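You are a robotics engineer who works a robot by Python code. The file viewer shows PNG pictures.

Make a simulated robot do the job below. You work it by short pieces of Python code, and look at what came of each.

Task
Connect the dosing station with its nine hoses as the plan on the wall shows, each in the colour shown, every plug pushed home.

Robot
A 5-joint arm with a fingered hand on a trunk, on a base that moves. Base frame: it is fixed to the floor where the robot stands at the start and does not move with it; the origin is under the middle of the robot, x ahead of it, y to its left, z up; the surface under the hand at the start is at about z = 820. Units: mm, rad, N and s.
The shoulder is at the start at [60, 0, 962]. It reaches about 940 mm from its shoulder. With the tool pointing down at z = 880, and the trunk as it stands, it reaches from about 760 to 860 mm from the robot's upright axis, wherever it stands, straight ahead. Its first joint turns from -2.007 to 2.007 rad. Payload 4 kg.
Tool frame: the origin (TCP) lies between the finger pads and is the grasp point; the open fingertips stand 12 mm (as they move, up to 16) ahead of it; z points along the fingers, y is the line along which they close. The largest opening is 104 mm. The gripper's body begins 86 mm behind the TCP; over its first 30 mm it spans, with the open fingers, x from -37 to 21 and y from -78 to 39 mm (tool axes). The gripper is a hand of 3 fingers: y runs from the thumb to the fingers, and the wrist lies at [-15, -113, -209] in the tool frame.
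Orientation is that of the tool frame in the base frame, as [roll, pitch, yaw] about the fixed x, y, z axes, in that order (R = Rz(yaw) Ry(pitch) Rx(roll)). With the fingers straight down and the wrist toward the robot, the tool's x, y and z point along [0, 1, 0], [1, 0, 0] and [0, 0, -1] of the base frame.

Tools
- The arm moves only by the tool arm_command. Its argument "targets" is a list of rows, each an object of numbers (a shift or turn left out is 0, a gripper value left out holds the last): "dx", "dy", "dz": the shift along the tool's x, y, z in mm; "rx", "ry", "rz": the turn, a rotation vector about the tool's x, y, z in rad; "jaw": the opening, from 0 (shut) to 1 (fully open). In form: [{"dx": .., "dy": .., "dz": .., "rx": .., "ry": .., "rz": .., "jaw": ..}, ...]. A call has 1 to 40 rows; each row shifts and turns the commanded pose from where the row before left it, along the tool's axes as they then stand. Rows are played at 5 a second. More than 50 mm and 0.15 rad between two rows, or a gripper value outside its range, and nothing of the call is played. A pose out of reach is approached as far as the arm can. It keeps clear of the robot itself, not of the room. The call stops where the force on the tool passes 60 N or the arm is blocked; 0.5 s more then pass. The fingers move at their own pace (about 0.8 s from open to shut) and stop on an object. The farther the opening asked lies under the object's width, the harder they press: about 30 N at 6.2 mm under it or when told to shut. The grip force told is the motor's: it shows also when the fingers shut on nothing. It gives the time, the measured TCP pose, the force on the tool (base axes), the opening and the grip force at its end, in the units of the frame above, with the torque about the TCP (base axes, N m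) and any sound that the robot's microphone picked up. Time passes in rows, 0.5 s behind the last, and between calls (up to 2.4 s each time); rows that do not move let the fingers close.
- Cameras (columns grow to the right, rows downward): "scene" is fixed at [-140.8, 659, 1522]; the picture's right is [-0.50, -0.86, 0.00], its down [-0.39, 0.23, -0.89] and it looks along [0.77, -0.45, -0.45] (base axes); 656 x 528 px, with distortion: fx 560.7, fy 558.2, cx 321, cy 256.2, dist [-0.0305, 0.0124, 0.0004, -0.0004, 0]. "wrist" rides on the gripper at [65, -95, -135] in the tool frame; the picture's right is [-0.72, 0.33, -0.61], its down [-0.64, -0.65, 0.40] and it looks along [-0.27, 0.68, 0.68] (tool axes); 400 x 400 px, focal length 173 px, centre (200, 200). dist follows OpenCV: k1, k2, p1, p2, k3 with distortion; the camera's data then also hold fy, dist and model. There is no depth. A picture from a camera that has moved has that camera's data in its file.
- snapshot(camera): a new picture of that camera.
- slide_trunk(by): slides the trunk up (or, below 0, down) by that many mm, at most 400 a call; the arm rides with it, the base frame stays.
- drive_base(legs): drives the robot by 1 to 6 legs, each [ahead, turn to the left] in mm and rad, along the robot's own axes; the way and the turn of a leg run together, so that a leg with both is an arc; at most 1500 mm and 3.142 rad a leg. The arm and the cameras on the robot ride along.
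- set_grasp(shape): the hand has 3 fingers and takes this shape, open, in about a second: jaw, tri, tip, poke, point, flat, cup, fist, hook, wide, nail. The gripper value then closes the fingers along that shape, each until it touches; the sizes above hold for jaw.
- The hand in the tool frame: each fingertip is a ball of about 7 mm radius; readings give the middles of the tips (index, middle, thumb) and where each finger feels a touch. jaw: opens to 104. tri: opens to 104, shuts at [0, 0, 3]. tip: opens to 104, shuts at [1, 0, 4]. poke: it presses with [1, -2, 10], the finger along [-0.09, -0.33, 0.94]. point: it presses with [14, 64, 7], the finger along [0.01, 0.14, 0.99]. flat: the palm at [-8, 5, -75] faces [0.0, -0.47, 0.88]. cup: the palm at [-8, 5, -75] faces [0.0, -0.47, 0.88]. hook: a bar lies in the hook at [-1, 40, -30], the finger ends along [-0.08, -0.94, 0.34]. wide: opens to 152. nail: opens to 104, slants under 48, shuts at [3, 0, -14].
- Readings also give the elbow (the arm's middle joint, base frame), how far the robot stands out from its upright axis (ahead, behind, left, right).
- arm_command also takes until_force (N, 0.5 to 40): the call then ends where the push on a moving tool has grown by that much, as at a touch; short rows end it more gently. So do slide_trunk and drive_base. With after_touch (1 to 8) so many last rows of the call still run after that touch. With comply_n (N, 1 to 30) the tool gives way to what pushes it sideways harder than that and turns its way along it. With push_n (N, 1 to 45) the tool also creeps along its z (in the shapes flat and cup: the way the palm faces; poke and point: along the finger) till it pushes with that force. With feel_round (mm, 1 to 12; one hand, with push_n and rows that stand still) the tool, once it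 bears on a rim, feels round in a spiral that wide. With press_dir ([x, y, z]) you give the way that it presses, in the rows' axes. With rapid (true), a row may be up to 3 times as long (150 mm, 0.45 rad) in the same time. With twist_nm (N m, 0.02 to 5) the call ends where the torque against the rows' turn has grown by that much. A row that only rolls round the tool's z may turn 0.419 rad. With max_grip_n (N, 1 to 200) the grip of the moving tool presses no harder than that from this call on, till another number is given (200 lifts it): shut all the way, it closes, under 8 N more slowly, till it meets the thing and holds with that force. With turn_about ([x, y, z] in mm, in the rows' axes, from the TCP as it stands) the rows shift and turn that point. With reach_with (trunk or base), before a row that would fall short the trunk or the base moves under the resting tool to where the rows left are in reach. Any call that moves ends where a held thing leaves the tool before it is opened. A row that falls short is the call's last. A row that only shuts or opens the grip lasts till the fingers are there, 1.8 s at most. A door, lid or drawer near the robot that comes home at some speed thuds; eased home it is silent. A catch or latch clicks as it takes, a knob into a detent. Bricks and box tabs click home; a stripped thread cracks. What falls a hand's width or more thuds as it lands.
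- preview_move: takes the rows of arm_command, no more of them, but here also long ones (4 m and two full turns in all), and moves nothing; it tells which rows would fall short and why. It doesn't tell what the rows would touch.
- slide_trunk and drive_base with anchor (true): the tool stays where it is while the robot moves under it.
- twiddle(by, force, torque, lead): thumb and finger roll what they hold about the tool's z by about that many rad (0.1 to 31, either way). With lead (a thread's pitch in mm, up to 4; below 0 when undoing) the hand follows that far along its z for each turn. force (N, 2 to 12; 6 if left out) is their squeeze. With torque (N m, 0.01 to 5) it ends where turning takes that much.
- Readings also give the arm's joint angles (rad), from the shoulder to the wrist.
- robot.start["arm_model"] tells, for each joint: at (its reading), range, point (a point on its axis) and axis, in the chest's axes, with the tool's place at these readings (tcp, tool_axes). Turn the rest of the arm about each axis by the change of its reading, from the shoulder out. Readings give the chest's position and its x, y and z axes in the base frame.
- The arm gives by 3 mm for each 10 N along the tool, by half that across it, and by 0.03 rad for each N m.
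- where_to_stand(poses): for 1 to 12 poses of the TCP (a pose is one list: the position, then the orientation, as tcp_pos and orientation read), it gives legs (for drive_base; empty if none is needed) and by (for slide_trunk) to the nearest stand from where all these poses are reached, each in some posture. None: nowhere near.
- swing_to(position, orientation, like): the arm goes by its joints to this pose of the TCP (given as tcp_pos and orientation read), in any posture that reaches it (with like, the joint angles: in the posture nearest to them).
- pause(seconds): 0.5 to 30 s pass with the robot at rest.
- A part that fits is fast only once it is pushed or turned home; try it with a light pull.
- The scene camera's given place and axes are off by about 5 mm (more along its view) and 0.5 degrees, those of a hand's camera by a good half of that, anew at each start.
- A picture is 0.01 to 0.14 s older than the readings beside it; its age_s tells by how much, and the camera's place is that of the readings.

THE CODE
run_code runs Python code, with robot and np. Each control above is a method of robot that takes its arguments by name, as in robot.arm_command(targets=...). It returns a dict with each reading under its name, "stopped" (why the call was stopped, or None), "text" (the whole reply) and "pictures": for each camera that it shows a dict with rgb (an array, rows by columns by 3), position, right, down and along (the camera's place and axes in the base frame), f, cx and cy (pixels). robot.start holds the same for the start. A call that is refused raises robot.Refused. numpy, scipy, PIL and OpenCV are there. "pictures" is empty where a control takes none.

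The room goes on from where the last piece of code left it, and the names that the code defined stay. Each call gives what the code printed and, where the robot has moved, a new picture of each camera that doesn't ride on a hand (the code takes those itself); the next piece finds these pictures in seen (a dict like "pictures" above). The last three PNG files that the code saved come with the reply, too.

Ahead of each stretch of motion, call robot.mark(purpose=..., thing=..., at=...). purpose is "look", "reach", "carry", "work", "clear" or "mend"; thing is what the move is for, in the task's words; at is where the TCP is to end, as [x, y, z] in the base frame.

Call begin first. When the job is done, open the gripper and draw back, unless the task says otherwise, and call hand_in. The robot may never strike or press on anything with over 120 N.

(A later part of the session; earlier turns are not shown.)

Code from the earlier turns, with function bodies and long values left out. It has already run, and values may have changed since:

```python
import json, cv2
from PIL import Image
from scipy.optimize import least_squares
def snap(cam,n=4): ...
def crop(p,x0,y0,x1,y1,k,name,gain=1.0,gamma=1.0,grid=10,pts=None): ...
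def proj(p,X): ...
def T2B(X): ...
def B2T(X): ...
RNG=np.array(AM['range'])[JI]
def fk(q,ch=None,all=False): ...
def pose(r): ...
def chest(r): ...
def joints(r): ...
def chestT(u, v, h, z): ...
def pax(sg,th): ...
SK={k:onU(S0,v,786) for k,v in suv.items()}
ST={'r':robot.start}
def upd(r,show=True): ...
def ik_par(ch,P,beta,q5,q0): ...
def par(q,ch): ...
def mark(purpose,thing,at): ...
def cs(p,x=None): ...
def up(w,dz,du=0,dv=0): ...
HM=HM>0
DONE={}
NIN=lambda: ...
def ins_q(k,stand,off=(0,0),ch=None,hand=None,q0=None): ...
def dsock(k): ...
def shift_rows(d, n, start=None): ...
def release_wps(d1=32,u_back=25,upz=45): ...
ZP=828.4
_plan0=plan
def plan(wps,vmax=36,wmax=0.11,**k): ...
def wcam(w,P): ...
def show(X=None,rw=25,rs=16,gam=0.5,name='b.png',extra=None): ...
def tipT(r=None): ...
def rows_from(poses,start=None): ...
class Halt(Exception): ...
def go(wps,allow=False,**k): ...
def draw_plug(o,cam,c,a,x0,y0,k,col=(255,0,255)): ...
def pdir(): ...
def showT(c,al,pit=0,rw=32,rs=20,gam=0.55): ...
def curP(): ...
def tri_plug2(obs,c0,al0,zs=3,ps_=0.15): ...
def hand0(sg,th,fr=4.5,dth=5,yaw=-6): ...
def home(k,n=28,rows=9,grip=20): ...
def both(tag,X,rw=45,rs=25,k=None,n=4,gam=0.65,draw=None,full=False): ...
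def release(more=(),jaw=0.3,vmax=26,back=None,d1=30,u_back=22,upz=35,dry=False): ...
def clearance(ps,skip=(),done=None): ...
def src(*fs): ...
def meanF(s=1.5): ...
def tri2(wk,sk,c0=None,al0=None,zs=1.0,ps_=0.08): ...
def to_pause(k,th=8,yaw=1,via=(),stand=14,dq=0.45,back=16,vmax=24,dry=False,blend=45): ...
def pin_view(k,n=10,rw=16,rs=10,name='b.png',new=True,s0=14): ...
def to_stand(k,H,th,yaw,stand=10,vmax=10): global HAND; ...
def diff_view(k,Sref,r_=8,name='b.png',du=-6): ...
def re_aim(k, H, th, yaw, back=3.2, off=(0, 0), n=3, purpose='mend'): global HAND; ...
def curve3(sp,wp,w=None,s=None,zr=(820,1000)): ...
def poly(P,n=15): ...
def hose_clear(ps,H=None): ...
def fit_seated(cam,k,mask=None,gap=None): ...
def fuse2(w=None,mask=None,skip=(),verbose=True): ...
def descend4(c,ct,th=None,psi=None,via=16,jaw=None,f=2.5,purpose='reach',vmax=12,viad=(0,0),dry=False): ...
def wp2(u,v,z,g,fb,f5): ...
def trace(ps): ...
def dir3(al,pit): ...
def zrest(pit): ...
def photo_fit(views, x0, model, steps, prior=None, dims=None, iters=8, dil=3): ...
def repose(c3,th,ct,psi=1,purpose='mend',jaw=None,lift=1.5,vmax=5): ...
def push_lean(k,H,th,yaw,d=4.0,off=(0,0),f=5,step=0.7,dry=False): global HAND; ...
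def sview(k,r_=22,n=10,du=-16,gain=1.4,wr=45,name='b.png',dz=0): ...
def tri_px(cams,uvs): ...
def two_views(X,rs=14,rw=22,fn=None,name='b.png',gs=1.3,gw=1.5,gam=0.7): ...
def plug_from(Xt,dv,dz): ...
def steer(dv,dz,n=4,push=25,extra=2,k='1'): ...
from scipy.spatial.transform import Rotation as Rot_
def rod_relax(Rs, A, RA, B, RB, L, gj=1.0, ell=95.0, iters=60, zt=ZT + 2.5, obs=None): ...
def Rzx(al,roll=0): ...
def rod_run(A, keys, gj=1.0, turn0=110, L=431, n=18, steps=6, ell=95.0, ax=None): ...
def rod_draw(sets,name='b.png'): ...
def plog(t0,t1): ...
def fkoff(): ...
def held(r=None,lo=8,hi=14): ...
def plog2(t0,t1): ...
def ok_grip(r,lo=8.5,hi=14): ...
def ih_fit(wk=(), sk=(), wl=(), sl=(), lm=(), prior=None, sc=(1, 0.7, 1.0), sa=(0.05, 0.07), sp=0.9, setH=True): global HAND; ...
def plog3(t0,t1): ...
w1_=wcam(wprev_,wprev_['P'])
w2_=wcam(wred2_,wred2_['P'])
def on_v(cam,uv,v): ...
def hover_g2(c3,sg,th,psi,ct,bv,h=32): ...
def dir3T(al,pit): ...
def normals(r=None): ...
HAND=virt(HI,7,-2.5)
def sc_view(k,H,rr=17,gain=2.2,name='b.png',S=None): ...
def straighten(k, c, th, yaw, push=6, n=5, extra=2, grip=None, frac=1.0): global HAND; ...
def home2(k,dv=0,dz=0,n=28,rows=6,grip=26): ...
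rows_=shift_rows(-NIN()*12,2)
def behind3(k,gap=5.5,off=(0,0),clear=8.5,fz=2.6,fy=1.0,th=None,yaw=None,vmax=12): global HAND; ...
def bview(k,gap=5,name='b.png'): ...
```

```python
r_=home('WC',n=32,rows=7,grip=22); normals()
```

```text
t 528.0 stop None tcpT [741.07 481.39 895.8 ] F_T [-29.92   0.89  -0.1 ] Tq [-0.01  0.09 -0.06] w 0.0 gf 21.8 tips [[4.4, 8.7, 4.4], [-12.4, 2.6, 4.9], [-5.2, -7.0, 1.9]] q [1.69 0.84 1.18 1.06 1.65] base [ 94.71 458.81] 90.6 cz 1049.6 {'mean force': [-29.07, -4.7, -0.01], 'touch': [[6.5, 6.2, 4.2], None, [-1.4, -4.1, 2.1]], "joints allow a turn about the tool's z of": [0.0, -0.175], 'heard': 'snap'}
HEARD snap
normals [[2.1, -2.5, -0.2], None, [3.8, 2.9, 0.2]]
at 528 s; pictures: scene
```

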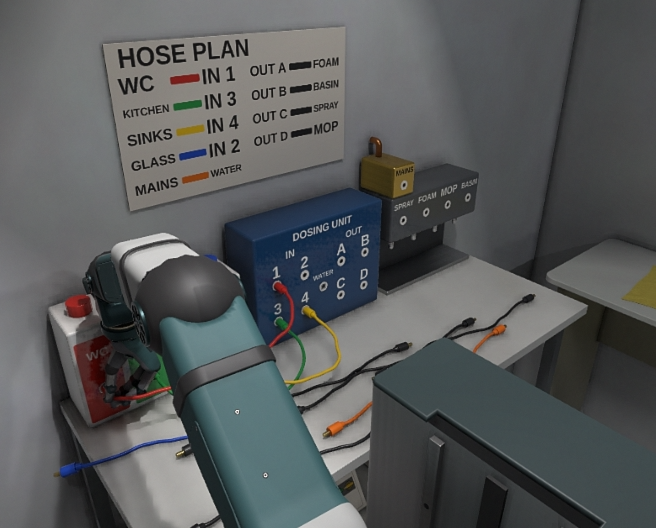

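```python
DONE['WC']='red'
ST['S']=snap('scene',12); s_=cs(ST['S']); ims_=[]
for cam,c_,rr in ((w2_,(126,262),20),(w1_,(184,125),14),(s_,(69,470),18)):
    ims_.append(crop(cam,c_[0]-rr,c_[1]-rr,c_[0]+rr,c_[1]+rr,320/rr,None,gamma=0.6,grid=5)[:639,:639])
Image.fromarray(np.hstack(ims_)).save('b.png')
```

```text
at 528 s; pictures: b.png
```

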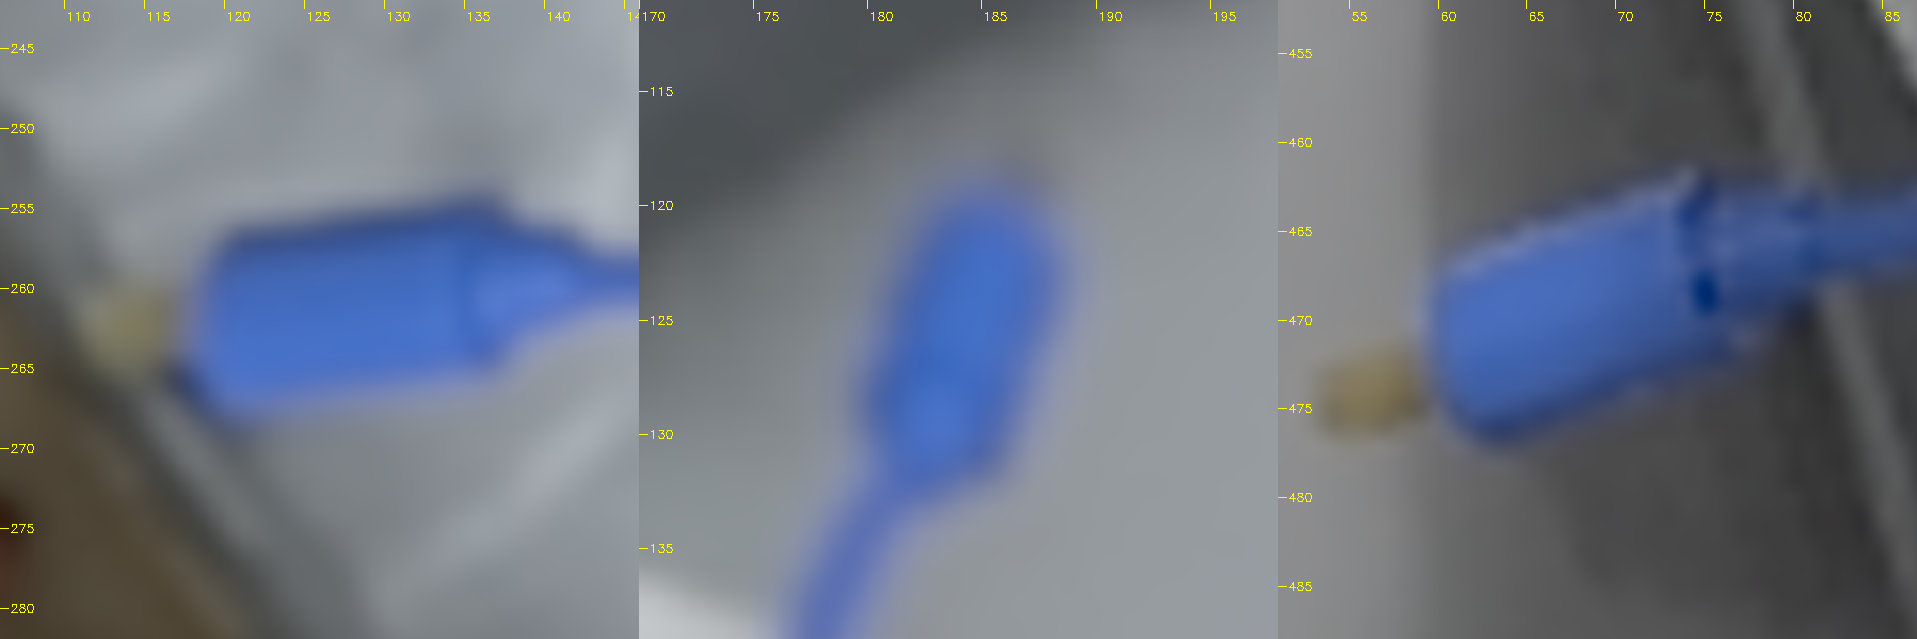

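```python
obs_=[(w2_,[(23,(112.5,262.7),0.8),(11,(120.3,262.4),0.6),(-11,(136,260.3),0.5),(-18.5,(141.7,259.8),0.6)]),
      (w1_,[(11,(185.1,122),0.8),(-11,(182.9,128.7),0.6)]),
      (s_,[(23,(54.5,474.6),0.6),(11,(61.7,472.2),0.5),(-11,(75.2,467),0.5),(-18.5,(80.7,465.8),0.6)])]
cb_,alb_,pitb_=tri_plug2(obs_,np.array([690,580,820.]),60,zs=30,ps_=2)
def gq3(c,al,pit,H,ch,q0,wq5=0):
    # pose that puts in-hand plug H onto (c,al,pit) as nearly as 5 joints allow
    P=T2B(c); D=dir3T(al,pit)
    def f(q): p,R=fk(q,ch); return np.r_[p+R@H['c']-P,100*(R@H['a']-D)]
    s_=least_squares(f,np.clip(q0,RNG[:,0]+1e-3,RNG[:,1]-1e-3),bounds=(RNG[:,0],RNG[:,1])); return s_.x,np.linalg.norm(s_.fun)
def gq4(c,H,ch,b,q5,q0=None):
    P=T2B(c); q=np.array([1.6,0.9,1.1,1.1,q5]) if q0 is None else q0; tcp=P
    for it in range(4):
        q,e=ik_par(ch,tcp,b,q5,q); p,R=fk(q,ch); tcp=P-R@H['c']
    d=B2T(R@H['a']); return q,e,np.degrees(np.arctan2(d[1],d[0])),np.degrees(np.arcsin(d[2])),np.degrees(np.arcsin(-R[2,1]))
H_=dict(c=np.array([-2.2,-0.7,4.5]),a=pax(-1,10))
for bv_ in (459,540):
  for b_ in (2.7,2.9,3.14):
    for q5_ in (2.99,-2.99,-2.7,-2.4):
        ch_=chestT(96,bv_,90.5,1049.6); q_,e_,a_,p_,ro_=gq4(cb_,H_,ch_,b_,q5_); print(bv_,b_,q5_,'e',round(e_,1),'yaw',round(a_),'pitch',round(p_),'roll',round(ro_),q_.round(2))
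```

```text
plug [709.7  578.91 816.54] [ 64.08 -12.3 ] [ 1.3  0.7  2.2 -0.3  0.9 -0.1 -0.3 -0.4  0.9  0.5  0.5  0.4 -1.  -0.4 -0.7 -0.6 -0.6  0.8 -2.   0.1 -0.4 -0.1]
459 2.7 2.99 e 0.0 yaw 95 pitch -8 roll 62 [1.47 0.7  1.84 0.16 2.99]
459 2.7 -2.99 e 0.0 yaw 81 pitch -1 roll 62 [ 1.45  0.7   1.83  0.17 -2.99]
459 2.7 -2.7 e 0.0 yaw 66 pitch 5 roll 59 [ 1.44  0.71  1.81  0.19 -2.7 ]
459 2.7 -2.4 e 0.0 yaw 51 pitch 11 roll 53 [ 1.42  0.71  1.77  0.21 -2.4 ]
459 2.9 2.99 e 0.0 yaw 97 pitch -8 roll 51 [1.47 0.73 1.67 0.49 2.99]
459 2.9 -2.99 e 0.0 yaw 81 pitch -4 roll 51 [ 1.45  0.74  1.66  0.5  -2.99]
459 2.9 -2.7 e 0.0 yaw 66 pitch -1 roll 49 [ 1.44  0.75  1.63  0.52 -2.7 ]
459 2.9 -2.4 e 0.0 yaw 50 pitch 2 roll 46 [ 1.42  0.77  1.59  0.54 -2.4 ]
459 3.14 2.99 e 0.0 yaw 99 pitch -8 roll 37 [1.47 0.84 1.41 0.89 2.99]
459 3.14 -2.99 e 0.0 yaw 83 pitch -8 roll 37 [ 1.45  0.85  1.39  0.9  -2.99]
459 3.14 -2.7 e 0.0 yaw 67 pitch -8 roll 37 [ 1.44  0.87  1.36  0.91 -2.7 ]
459 3.14 -2.4 e 0.0 yaw 50 pitch -8 roll 37 [ 1.42  0.89  1.31  0.94 -2.4 ]
540 2.7 2.99 e 0.0 yaw 88 pitch -8 roll 62 [1.6  0.69 1.85 0.16 2.99]
540 2.7 -2.99 e 0.0 yaw 73 pitch -1 roll 62 [ 1.58  0.7   1.84  0.17 -2.99]
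540 2.7 -2.7 e 0.0 yaw 59 pitch 5 roll 59 [ 1.57  0.7   1.82  0.18 -2.7 ]
540 2.7 -2.4 e 0.0 yaw 43 pitch 11 roll 53 [ 1.56  0.71  1.78  0.21 -2.4 ]
540 2.9 2.99 e 0.0 yaw 89 pitch -8 roll 51 [1.6  0.73 1.68 0.49 2.99]
540 2.9 -2.99 e 0.0 yaw 74 pitch -4 roll 51 [ 1.58  0.74  1.67  0.5  -2.99]
540 2.9 -2.7 e 0.0 yaw 58 pitch -1 roll 49 [ 1.57  0.75  1.64  0.51 -2.7 ]
540 2.9 -2.4 e 0.0 yaw 42 pitch 2 roll 46 [ 1.56  0.76  1.6   0.54 -2.4 ]
540 3.14 2.99 e 0.0 yaw 91 pitch -8 roll 37 [1.6  0.83 1.43 0.88 2.99]
540 3.14 -2.99 e 0.0 yaw 75 pitch -8 roll 37 [ 1.58  0.84  1.41  0.89 -2.99]
540 3.14 -2.7 e 0.0 yaw 59 pitch -8 roll 37 [ 1.57  0.86  1.37  0.91 -2.7 ]
540 3.14 -2.4 e 0.0 yaw 43 pitch -8 roll 37 [ 1.56  0.88  1.32  0.93 -2.4 ]
at 528 s; pictures: none, as the robot has not moved
```

```python
RTt_=np.array([B2T(e) for e in np.eye(3)]).T   # base -> table
def rod_hand(A,keys,H,turn0,L=431,n=18,steps=5,gj=1.0,ell=110.,quiet=False,obs=None):
    # keys: (u,v,z of plug centre, b, q5, base v); prints the hose's moment on the plug in tool axes
    A=np.array(A,float)+[-30,0,0]; RA=Rzx(180); keys=np.array(keys,float); out=[]; Rs=None; q=None
    for j in range(len(keys)):
        for s in ([1]*4 if j==0 else np.arange(1,steps+1)/steps):
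            k=keys[j] if j==0 else keys[j-1]+(keys[j]-keys[j-1])*s; ch=chestT(97,k[5],90.3,1049.6); q,e,al,pit,ro=gq4(k[:3],H,ch,k[3],k[4],q); Rt=RTt_@fk(q,ch)[1]; a=Rt@H['a']
            if Rs is None:
                RB0=Rot_.from_euler('ZY',[al,-pit],degrees=True).as_matrix(); Rrel=Rt.T@RB0
                Rs=np.array([Rzx(180+turn0*min(1,(i+.5)/n*1.5)) for i in range(n)])
            RB=Rt@Rrel; B=k[:3]-18.5*a; Rs,X,tau,f=rod_relax(Rs,A,RA,B,RB,L,gj,ell,obs=obs)
        M=-tau[-1]+np.cross(-18.5*a,f); Mt=1000*Rt.T@M; sg=np.sign(H['a'][0]); out.append(X)
        if not quiet: print(k.round(2).tolist(),'e',round(e,1),'yaw/pitch/roll',round(al),round(pit),round(ro),'| twist',round(Mt[0]),'rear out',round(sg*Mt[1]),'rear to fingers',round(-sg*Mt[2]),'pull',round(1e6*np.linalg.norm(f)))
    return out
Hm_=dict(c=np.array([-2.2,-0.7,4.5]),a=pax(-1,12)); Hp_=dict(c=np.array([-2.2,-0.7,4.]),a=pax(1,3))
print('WC check'); rod_hand(SK['1'],[(555,453,833,2.43,-0.51,459),(620,466,905,2.75,0.51,459),(745,482,896,3.05,1.55,459)],Hp_,-80)
print('IN1 check'); 
print('B'); oB_=rod_hand(SK['GLASS'],[(710,579,824,3.14,-2.7,459),(650,540,880,3.1,-2.7,459),(570,420,940,2.9,-2.6,400),(550,260,970,2.7,-2.3,240),(580,120,975,2.7,-1.9,100),(660,60,970,2.8,-1.6,40),(745,52,966,2.93,-1.5,40)],Hm_,-116)
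print('C'); oC_=rod_hand(SK['GLASS'],[(710,579,824,2.5,0.3,459),(650,540,880,2.5,0.4,459),(570,420,940,2.5,0.5,400),(550,260,970,2.5,0.8,240),(580,120,975,2.6,1.2,100),(660,60,970,2.8,1.5,40),(745,52,966,3.05,1.6,40)],Hp_,-116)
rod_draw([oB_,oC_])
```

```text
WC check
[555.0, 453.0, 833.0, 2.43, -0.51, 459.0] e 0.0 yaw/pitch/roll 106 -22 0 | twist -2 rear out 13 rear to fingers -3 pull 163
[620.0, 466.0, 905.0, 2.75, 0.51, 459.0] e 0.0 yaw/pitch/roll 55 8 17 | twist -1 rear out 5 rear to fingers 11 pull 158
[745.0, 482.0, 896.0, 3.05, 1.55, 459.0] e 0.0 yaw/pitch/roll -4 3 37 | twist 0 rear out -16 rear to fingers 32 pull 375
IN1 check
B
[710.0, 579.0, 824.0, 3.14, -2.7, 459.0] e 0.0 yaw/pitch/roll 66 -10 37 | twist 3 rear out 4 rear to fingers 8 pull 126
[650.0, 540.0, 880.0, 3.1, -2.7, 459.0] e 0.0 yaw/pitch/roll 62 -8 39 | twist 3 rear out 10 rear to fingers 12 pull 177
[570.0, 420.0, 940.0, 2.9, -2.6, 400.0] e 0.0 yaw/pitch/roll 50 -1 48 | twist 1 rear out 11 rear to fingers 14 pull 185
[550.0, 260.0, 970.0, 2.7, -2.3, 240.0] e 0.0 yaw/pitch/roll 34 11 50 | twist -3 rear out 10 rear to fingers 13 pull 163
[580.0, 120.0, 975.0, 2.7, -1.9, 100.0] e 0.0 yaw/pitch/roll 12 15 41 | twist -6 rear out 12 rear to fingers 12 pull 122
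[660.0, 60.0, 970.0, 2.8, -1.6, 40.0] e 0.0 yaw/pitch/roll -6 10 35 | twist -9 rear out 10 rear to fingers 7 pull 116
[745.0, 52.0, 966.0, 2.93, -1.5, 40.0] e 0.0 yaw/pitch/roll -12 2 35 | twist -12 rear out 9 rear to fingers 3 pull 124
C
[710.0, 579.0, 824.0, 2.5, 0.3, 459.0] e 0.0 yaw/pitch/roll 80 7 1 | twist -2 rear out -6 rear to fingers -7 pull 102
[650.0, 540.0, 880.0, 2.5, 0.4, 459.0] e 0.0 yaw/pitch/roll 71 10 2 | twist -1 rear out 10 rear to fingers -5 pull 151
[570.0, 420.0, 940.0, 2.5, 0.5, 400.0] e 0.0 yaw/pitch/roll 58 14 4 | twist 1 rear out 14 rear to fingers -4 pull 172
[550.0, 260.0, 970.0, 2.5, 0.8, 240.0] e 0.0 yaw/pitch/roll 41 22 9 | twist 4 rear out 11 rear to fingers -1 pull 145
[580.0, 120.0, 975.0, 2.6, 1.2, 100.0] e 0.0 yaw/pitch/roll 16 26 22 | twist 8 rear out 8 rear to fingers 3 pull 91
[660.0, 60.0, 970.0, 2.8, 1.5, 40.0] e 0.0 yaw/pitch/roll -2 17 33 | twist 10 rear out 6 rear to fingers 5 pull 100
[745.0, 52.0, 966.0, 3.05, 1.6, 40.0] e 0.0 yaw/pitch/roll -7 3 37 | twist 11 rear out 5 rear to fingers 8 pull 122
at 528 s; pictures: b.png
```

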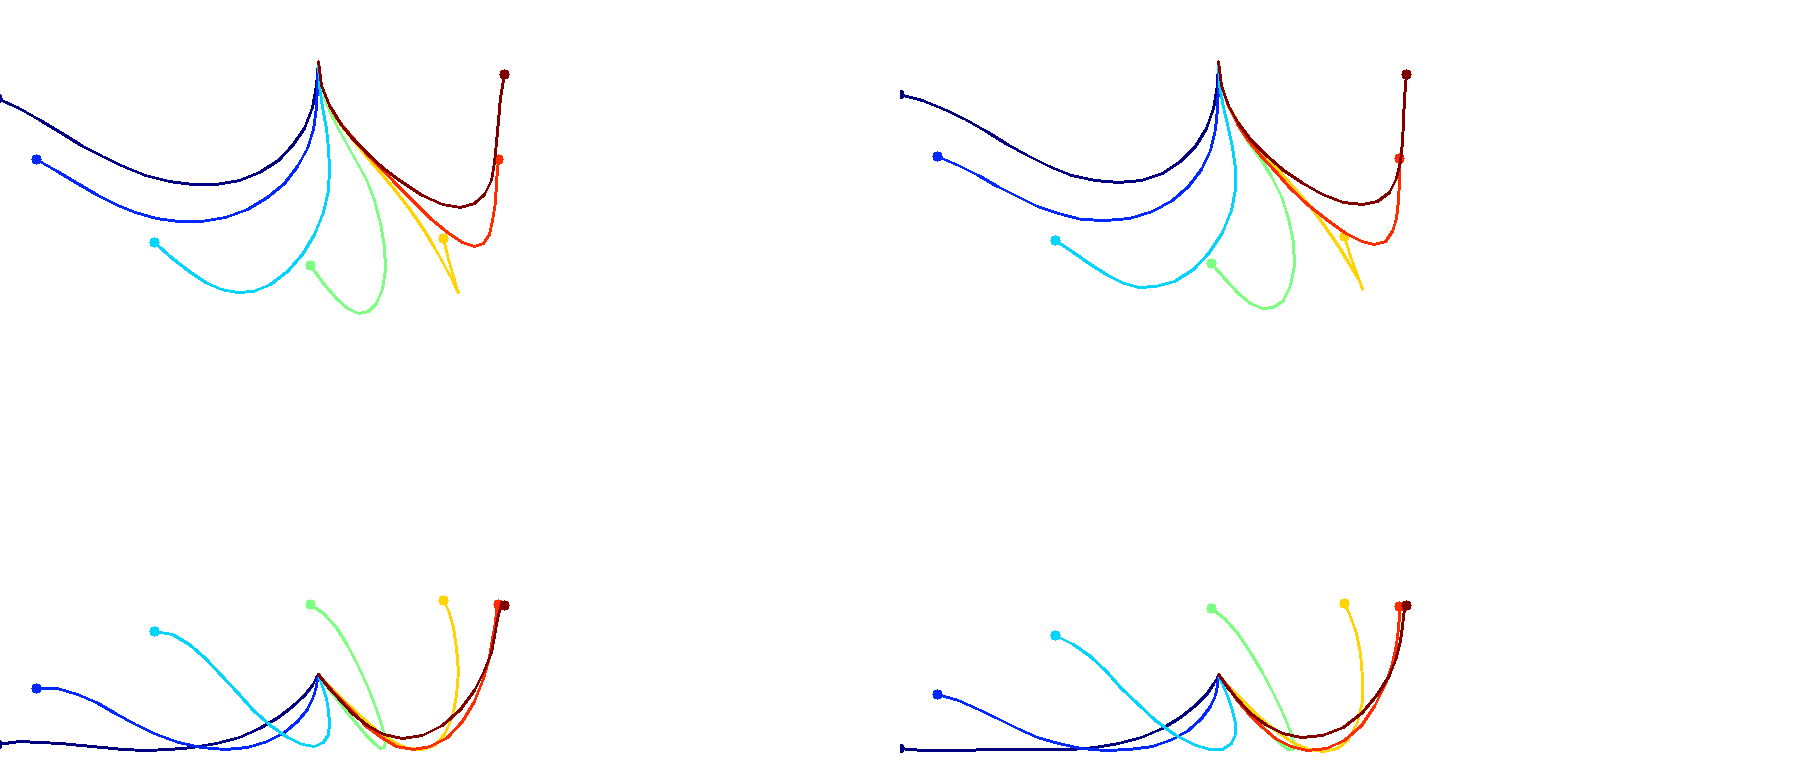

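```python
def fit_yaw(c,al,H,ch,b,q5=0.5):
    q=None
    for it in range(6):
        q,e,a,p,ro=gq4(c,H,ch,b,q5,q); q5+=np.radians((a-al+180)%360-180)
    return q,e,a,p,ro
Hp_=dict(c=np.array([-2.4,-0.7,3.6]),a=pax(1,4))
for bv_ in (459,540):
  ch_=chestT(95,bv_,90.5,1049.6)
  for b_ in (2.9,3.05,3.14,3.25,3.35):
    q_,e_,a_,p_,ro_=fit_yaw(cb_,65,Hp_,ch_,b_); P_=fk(q_,ch_); Ph_=(P_[0]+np.array([0,0,28.]),P_[1])
    print(bv_,b_,'e',round(e_,1),'yaw',round(a_),'pitch',round(p_),'roll',round(ro_),q_.round(2),clearance([P_]),clearance([Ph_]))
```

```text
459 2.9 e 0.0 yaw 65 pitch 3 roll 25 [1.53 0.87 1.36 0.67 0.53] {'can': (7.1, 14)} {'can': (7.1, 14)}
459 3.05 e 0.0 yaw 65 pitch -1 roll 32 [1.53 0.97 1.16 0.92 0.52] {'can': (2.0, 14)} {'can': (2.0, 14)}
459 3.14 e 0.0 yaw 65 pitch -3 roll 37 [1.53 1.05 1.01 1.08 0.53] {'can': (0.9, 14)} {'can': (0.9, 14)}
459 3.25 e 0.0 yaw 65 pitch -6 roll 42 [1.53 1.17 0.79 1.29 0.53] {'can': (-0.5, 27), 'cap0': (21.5, 15)} {'can': (0.7, 14)}
459 3.35 e 0.0 yaw 65 pitch -9 roll 47 [1.53 1.33 0.48 1.54 0.55] {'can': (-2.8, 52), 'cap0': (11.8, 15)} {'can': (-2.8, 52), 'cap0': (19.3, 15)}
540 2.9 e 0.0 yaw 65 pitch 2 roll 24 [1.66 0.87 1.36 0.68 0.4 ] {'can': (8.3, 7)} {'can': (8.3, 7)}
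540 3.05 e 0.0 yaw 65 pitch -1 roll 32 [1.66 0.97 1.15 0.93 0.4 ] {'can': (2.7, 14)} {'can': (2.7, 14)}
540 3.14 e 0.0 yaw 65 pitch -3 roll 37 [1.66 1.05 1.   1.09 0.4 ] {'can': (0.9, 14)} {'can': (0.9, 14)}
540 3.25 e 0.0 yaw 65 pitch -5 roll 43 [1.66 1.17 0.78 1.3  0.41] {'can': (-1.1, 26), 'cap0': (18.9, 15)} {'can': (-0.7, 50)}
540 3.35 e 0.0 yaw 65 pitch -7 roll 48 [1.66 1.35 0.45 1.55 0.42] {'can': (-5.6, 15), 'cap0': (6.0, 15)} {'can': (-3.0, 51), 'cap0': (13.9, 15)}
at 528 s; pictures: none, as the robot has not moved
```

```python
ch_=chest(ST['r']); Hm_=dict(c=np.array([-2.0,-0.7,4.0]),a=pax(-1,11))
for b_ in (3.0,3.14,3.25):
    q_,e_,a_,p_,ro_=fit_yaw(cb_,64,Hm_,ch_,b_,-2.7); print(b_,round(e_,1),round(a_),round(p_),round(ro_),q_.round(2),clearance([fk(q_,ch_)]))
q_,e_,a_,p_,ro_=fit_yaw(cb_,64,Hm_,ch_,3.2,-2.7); gB_=par(q_,ch_); R_=fk(q_,ch_)[1]; gH_=gB_+np.r_[-R_[:,2]*32,0,0]; print(B2T(gH_[:3]),gH_[3:])
F_=30; rows_=shift_rows(-NIN()*(0.3*F_+3),2); rows_[1]['jaw']=0.25
wps_=release_wps(18,40,22)+[wp2(665,530,925,gH_,0.6,0.55),up(gH_,18,-12,0),gH_]
qs_,ps_=plan(wps_,vmax=30,wmax=0.14,blend=25,ease=2); print(len(qs_),clearance(ps_[3:],skip=['WC'])); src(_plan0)
print(np.array([np.r_[B2T(p),q[4]*100] for (p,R),q in zip(ps_,qs_)]).round().astype(int).tolist())
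```

```text
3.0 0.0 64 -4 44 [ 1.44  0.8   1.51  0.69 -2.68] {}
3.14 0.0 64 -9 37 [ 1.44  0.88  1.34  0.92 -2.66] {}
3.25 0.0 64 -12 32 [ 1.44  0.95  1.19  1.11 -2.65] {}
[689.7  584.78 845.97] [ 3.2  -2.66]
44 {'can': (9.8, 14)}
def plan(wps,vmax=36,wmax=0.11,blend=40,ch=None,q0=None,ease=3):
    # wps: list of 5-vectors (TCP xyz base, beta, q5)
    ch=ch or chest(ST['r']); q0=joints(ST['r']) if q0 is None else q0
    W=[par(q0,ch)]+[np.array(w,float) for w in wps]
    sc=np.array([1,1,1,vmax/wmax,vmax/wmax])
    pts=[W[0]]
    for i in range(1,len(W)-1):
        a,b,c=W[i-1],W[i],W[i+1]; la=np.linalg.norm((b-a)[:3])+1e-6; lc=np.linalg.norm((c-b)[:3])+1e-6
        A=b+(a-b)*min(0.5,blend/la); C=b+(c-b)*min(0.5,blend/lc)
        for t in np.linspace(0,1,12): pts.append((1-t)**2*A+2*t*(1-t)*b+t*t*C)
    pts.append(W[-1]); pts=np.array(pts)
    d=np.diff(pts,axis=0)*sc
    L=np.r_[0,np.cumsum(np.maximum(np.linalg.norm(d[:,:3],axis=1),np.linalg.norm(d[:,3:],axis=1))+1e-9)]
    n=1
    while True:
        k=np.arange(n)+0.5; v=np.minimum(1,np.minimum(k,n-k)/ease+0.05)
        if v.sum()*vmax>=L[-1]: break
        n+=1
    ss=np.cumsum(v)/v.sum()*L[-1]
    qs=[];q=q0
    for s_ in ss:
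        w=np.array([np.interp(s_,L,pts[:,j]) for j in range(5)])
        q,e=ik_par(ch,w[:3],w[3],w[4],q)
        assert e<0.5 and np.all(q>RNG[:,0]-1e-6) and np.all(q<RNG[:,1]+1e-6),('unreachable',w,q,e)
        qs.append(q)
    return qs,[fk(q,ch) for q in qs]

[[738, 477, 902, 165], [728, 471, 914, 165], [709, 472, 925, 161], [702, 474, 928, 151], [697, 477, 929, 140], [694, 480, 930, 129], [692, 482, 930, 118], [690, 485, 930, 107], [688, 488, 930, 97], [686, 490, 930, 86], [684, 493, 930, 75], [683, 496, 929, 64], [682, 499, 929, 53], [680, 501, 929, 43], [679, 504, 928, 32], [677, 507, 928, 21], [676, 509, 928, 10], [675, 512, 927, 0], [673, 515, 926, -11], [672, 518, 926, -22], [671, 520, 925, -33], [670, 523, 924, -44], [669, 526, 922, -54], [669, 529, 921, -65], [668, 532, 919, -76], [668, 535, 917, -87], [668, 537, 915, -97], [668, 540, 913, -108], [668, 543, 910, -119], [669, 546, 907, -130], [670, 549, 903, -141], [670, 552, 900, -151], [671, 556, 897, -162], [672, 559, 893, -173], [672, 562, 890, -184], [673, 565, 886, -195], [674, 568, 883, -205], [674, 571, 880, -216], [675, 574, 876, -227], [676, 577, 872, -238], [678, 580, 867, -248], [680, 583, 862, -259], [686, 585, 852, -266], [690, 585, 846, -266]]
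at 528 s; pictures: none, as the robot has not moved
```

```python
r_=release(more=[],jaw=0.25,back=12,d1=18,u_back=42,upz=22,vmax=22)
CUR=dict(name='blue hose, free plug',c=cb_,al=alb_,sg=-1,th=0,psi=0,black=False,k='2')
mark('reach',CUR['name'],gB_[:3])
def go_long(wps,jaw=None,kw={},lim=0.145,**k):
    vmax=k.pop('vmax',30); wmax=k.pop('wmax',0.14)
    for it in range(20):
        qs,ps=_plan0(wps,vmax=vmax,wmax=wmax,**k); rows=rows_from(ps)
        if max(np.linalg.norm([r['rx'],r['ry'],r['rz']]) for r in rows)<lim: break
        wmax*=0.97; vmax*=0.97
    print(len(rows),clearance(ps)); assert len(rows)<=40
    if jaw is not None: rows[0]['jaw']=jaw
    assert 'every row' in robot.preview_move(targets=rows)['text']
    r=upd(robot.arm_command(targets=rows,**kw)); print('  err',B2T(pose(r)[0]-ps[-1][0]))
    if r['stopped']: raise Halt(r['stopped'])
    return r
r_=go_long([wp2(668,535,918,gH_,0.6,0.55),up(gH_,16,-10,0),gH_],blend=25,ease=2)
both('hover',T2B(cb_),n=8,rw=26,rs=20,full=True); fuse2(mask=HM); print(fkoff())
```

```text
{} 8 [694.39 470.68 932.33]
t 530.0 stop None tcpT [693.38 472.08 932.7 ] F_T [ 0.01 -0.61  0.7 ] Tq [ 0.01 -0.02  0.01] w 26.1 gf 0.0 tips [[6.0, 19.1, 4.0], [-10.4, 20.5, 3.6], [0.4, -22.4, 3.3]] q [1.72 0.63 1.43 0.99 1.65] base [ 94.71 458.81] 90.6 cz 1049.9 {"joints allow a turn about the tool's z of": [0.0, -0.175]}
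36 {'can': (9.0, 14), 'plug WC': (16.7, 3)}
t 537.5 stop None tcpT [689.22 583.73 845.6 ] F_T [0.44 0.24 0.  ] Tq [-0.   -0.02 -0.02] w 26.1 gf 0.0 tips [[6.0, 19.1, 4.0], [-10.4, 20.5, 3.6], [0.4, -22.4, 3.3]] q [ 1.42  0.82  1.36  1.02 -2.66] base [ 94.71 458.81] 90.6 cz 1049.9 {"joints allow a turn about the tool's z of": [0.0, 0.0]}
  err [-0.48 -1.05 -0.37]
fuse [] shift [0. 0. 0.] res/sg [] vs reading [-0.38  0.33 -0.18] []
[-0.51  0.13 -0.11]
at 537 s; pictures: scene, b.png, a.png
```

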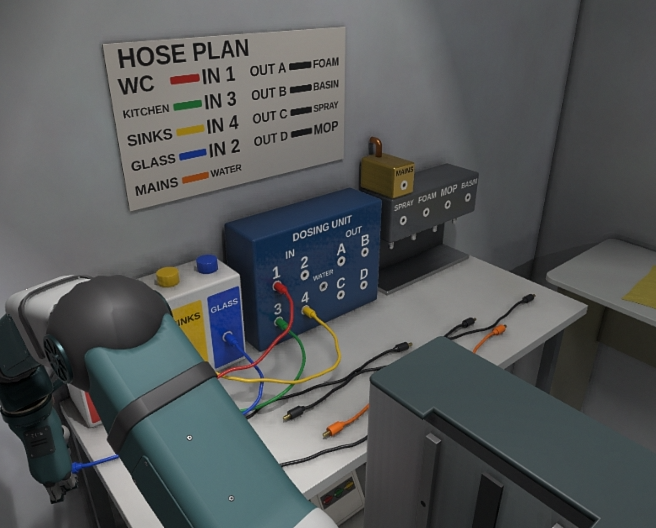

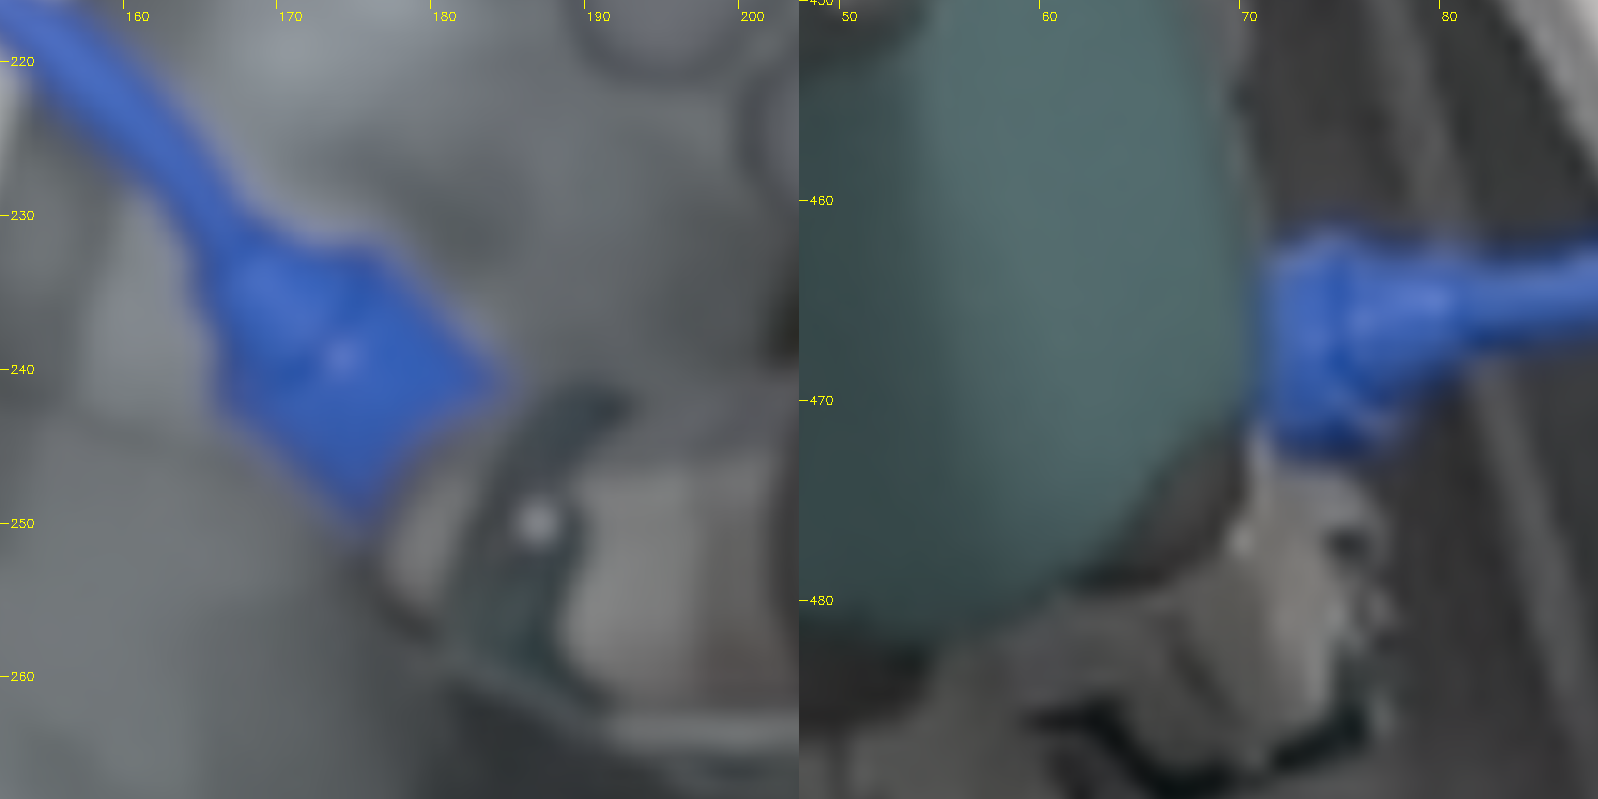

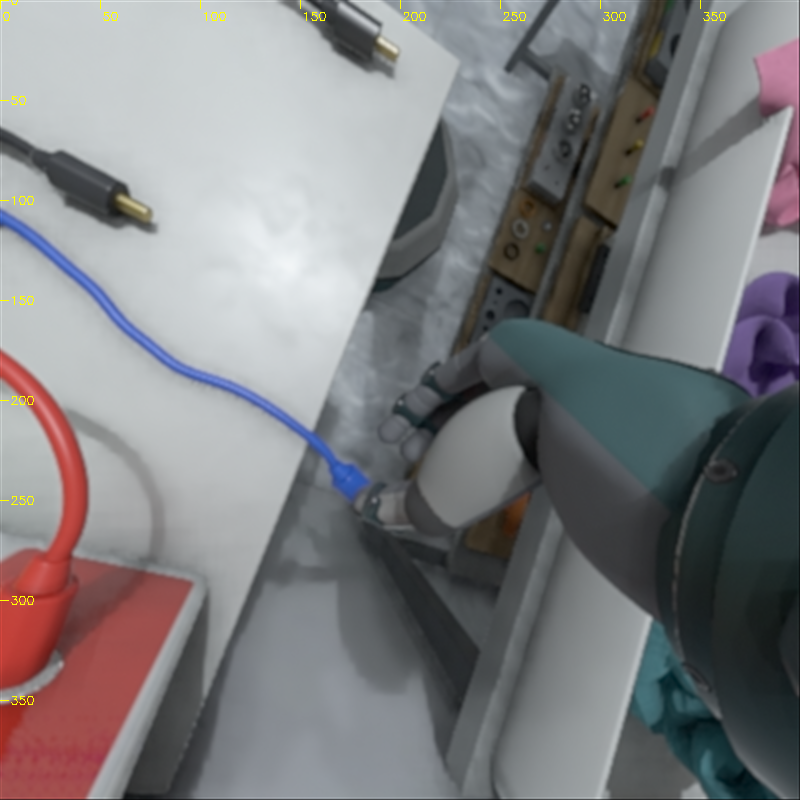

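```python
def tri4(obs,c0,al0,pit0=0,zs=30,ps_=2,z0=None):
    # obs: (cam,[(s,uv,sig)...]); s None: a pixel on the axis line
    def un(x): return x[:3],np.array([np.cos(x[4])*np.cos(x[3]),np.cos(x[4])*np.sin(x[3]),np.sin(x[4])])
    def one(cam,c,a,s,uv,sg):
        if s is not None: return (proj(cam,T2B(c+s*a))[0]-uv)/sg
        e=proj(cam,T2B(np.array([c-a*15,c+a*15]))); d=e[1]-e[0]; d/=np.linalg.norm(d); w=np.array(uv)-e[0]; return [(d[0]*w[1]-d[1]*w[0])/sg]
    def f(x):
        c,a=un(x); return np.concatenate([one(cam,c,a,*k) for cam,ks in obs for k in ks]+[[(x[2]-(z0 or ZP))/zs,x[4]/ps_]])
    s_=least_squares(f,np.r_[c0,np.radians(al0),np.radians(pit0)]); x=s_.x; sd=np.sqrt(np.diag(np.linalg.inv(s_.jac.T@s_.jac)))
    print('plug',x[:3].round(2),np.degrees(x[3:]).round(1),'+-',sd[:3].round(1),np.degrees(sd[3:]).round(1),s_.fun.round(1)); return x[:3],np.degrees(x[3]),np.degrees(x[4])
obs_=[(w2_,[(23,(112.5,262.7),1.0),(11,(120.3,262.4),0.8),(-11,(136,260.3),0.7),(-18.5,(141.7,259.8),0.8)]),
      (w1_,[(11,(185.1,122),0.9),(-11,(182.9,128.7),0.8)]),
      (s_,[(23,(54.5,474.6),0.7),(11,(61.7,472.2),0.6),(-11,(75.2,467),0.6),(-18.5,(80.7,465.8),0.7)]),
      (wcam(ST['W'],curP()),[(-11,(170.9,237.0),0.35),(-18.5,(166.5,232.3),0.6),(None,(180.1,246.1),0.35)])]
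cb_,alb_,pitb_=tri4(obs_,cb_,alb_,pitb_); showT(cb_,alb_,pitb_,rw=24,rs=18)
tri4(obs_[2:],cb_,alb_,pitb_); tri4(obs_[:2]+obs_[3:],cb_,alb_,pitb_)
```

```text
plug [710.81 578.42 815.87] [ 64.5 -11.6] +- [0.3 0.3 0.7] [1.1 1.8] [ 1.  -0.2  1.6 -1.3  0.6 -1.6 -0.3 -1.7  1.1  0.9  0.6  1.  -0.7 -0.8 -0.4 -1.  -0.1  0.3 -1.4 -0.2  0.8 -0.7  0.8  0.6  1.4 -0.4 -0.1]
plug [711.2  578.07 814.74] [ 64.2 -13.1] +- [0.3 0.3 0.8] [1.4 2.3] [-0.  -0.2  0.3 -0.4  0.2  0.5 -1.1 -0.1 -0.4 -0.5  0.2  0.8  0.2 -0.5 -0.1]
plug [710.79 578.06 818.62] [63.6 -8.2] +- [0.3 0.5 1.6] [1.3 3.3] [ 0.1  0.3  0.9 -0.7  0.7 -1.   0.  -1.2  2.1  0.6  1.2  0.8  0.9 -0.4  0.7  0.4  0.5 -0.3 -0.1]
at 537 s; pictures: b.png
```

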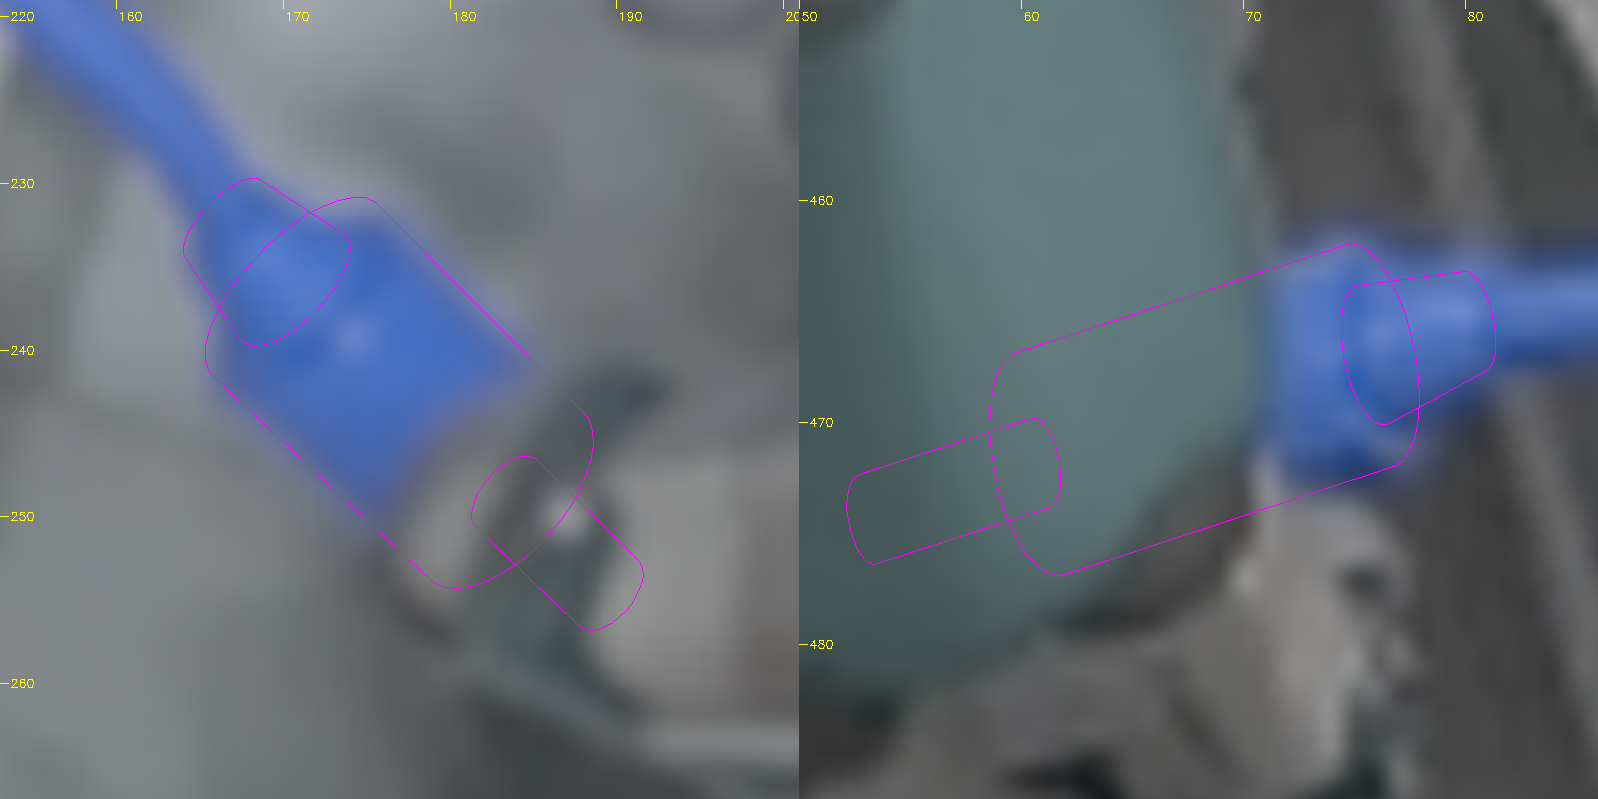

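```python
def mkH(sg,cx,cz,th,phi,cy=-0.7):
    a=np.array([sg*np.cos(np.radians(th))*np.cos(np.radians(phi)),np.sin(np.radians(phi)),np.sin(np.radians(th))*np.cos(np.radians(phi))]); return dict(c=np.array([cx,cy,cz]),a=a)
def s_pos(H=None,r=None):
    H=H or HAND; T=np.array((r or ST['r'])['fingertips']); d=T-H['c']; s=d@H['a']; n=d-np.outer(s,H['a']); print('s index/middle/thumb',s.round(1),'off z',n[:,2].round(1),'radial',np.linalg.norm(n,axis=1).round(1))
def slide_on(c,al,pit,H,back=14,purpose='reach',f=2.5,jaw=None,q0=None):
    ch=chest(ST['r']); q,e=gq3(np.array(c)-fkoff(),al,pit,H,ch,joints(ST['r']) if q0 is None else q0); g=par(q,ch); R=fk(q,ch)[1]; print('fit',round(e,2),q.round(2),'roll',round(np.degrees(np.arcsin(-R[2,1]))))
    bk=lambda d:g+np.r_[-R[:,2]*d,0,0]; qs,ps=plan([bk(back),bk(3)],vmax=11,wmax=0.05,blend=6,ease=1.8)
    for z in (1.2,0): ps.append(fk(ik_par(ch,bk(z)[:3],g[3],g[4],qs[-1])[0],ch))
    rows=rows_from(ps); print(clearance(ps))
    if jaw: rows[0]['jaw']=jaw
    mark(purpose,CUR['name'],g[:3]); r=upd(robot.arm_command(targets=rows,until_force=f)); both('down',T2B(c),n=8); fuse2(mask=HM); return r
whov_=(wcam(ST['W'],curP()),obs_[3][1])
r_=slide_on(cb_,alb_,pitb_,mkH(-1,-1.7,3.3,10.5,-3))
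p_,R_=curP(); HAND=dict(c=R_.T@(T2B(cb_)-p_),a=R_.T@dir3T(alb_,pitb_)); print(HAND); s_pos(); show(rw=26,rs=20)
```

```text
fit 0.0 [ 1.44  0.98  1.13  1.19 -2.69] roll 29
{}
t 539.6 stop None tcpT [709.87 577.29 820.2 ] F_T [ 0.01 -0.61  0.2 ] Tq [-0.02  0.02  0.01] w 26.1 gf 0.0 tips [[6.0, 19.1, 4.0], [-10.4, 20.5, 3.6], [0.4, -22.4, 3.3]] q [ 1.44  0.98  1.14  1.18 -2.69] base [ 94.71 458.81] 90.6 cz 1049.9 {"joints allow a turn about the tool's z of": [0.0, 0.0]}
fuse [] shift [0. 0. 0.] res/sg [] vs reading [-1.12  0.36  0.02] []
{'c': array([-1.64,  0.55,  4.55]), 'a': array([-0.98, -0.05,  0.18])}
s index/middle/thumb [-8.6  7.4 -1. ] off z [ 1.  -2.3 -1.1] radial [18.1 20.5 23.1]
at 540 s; pictures: scene, b.png
```

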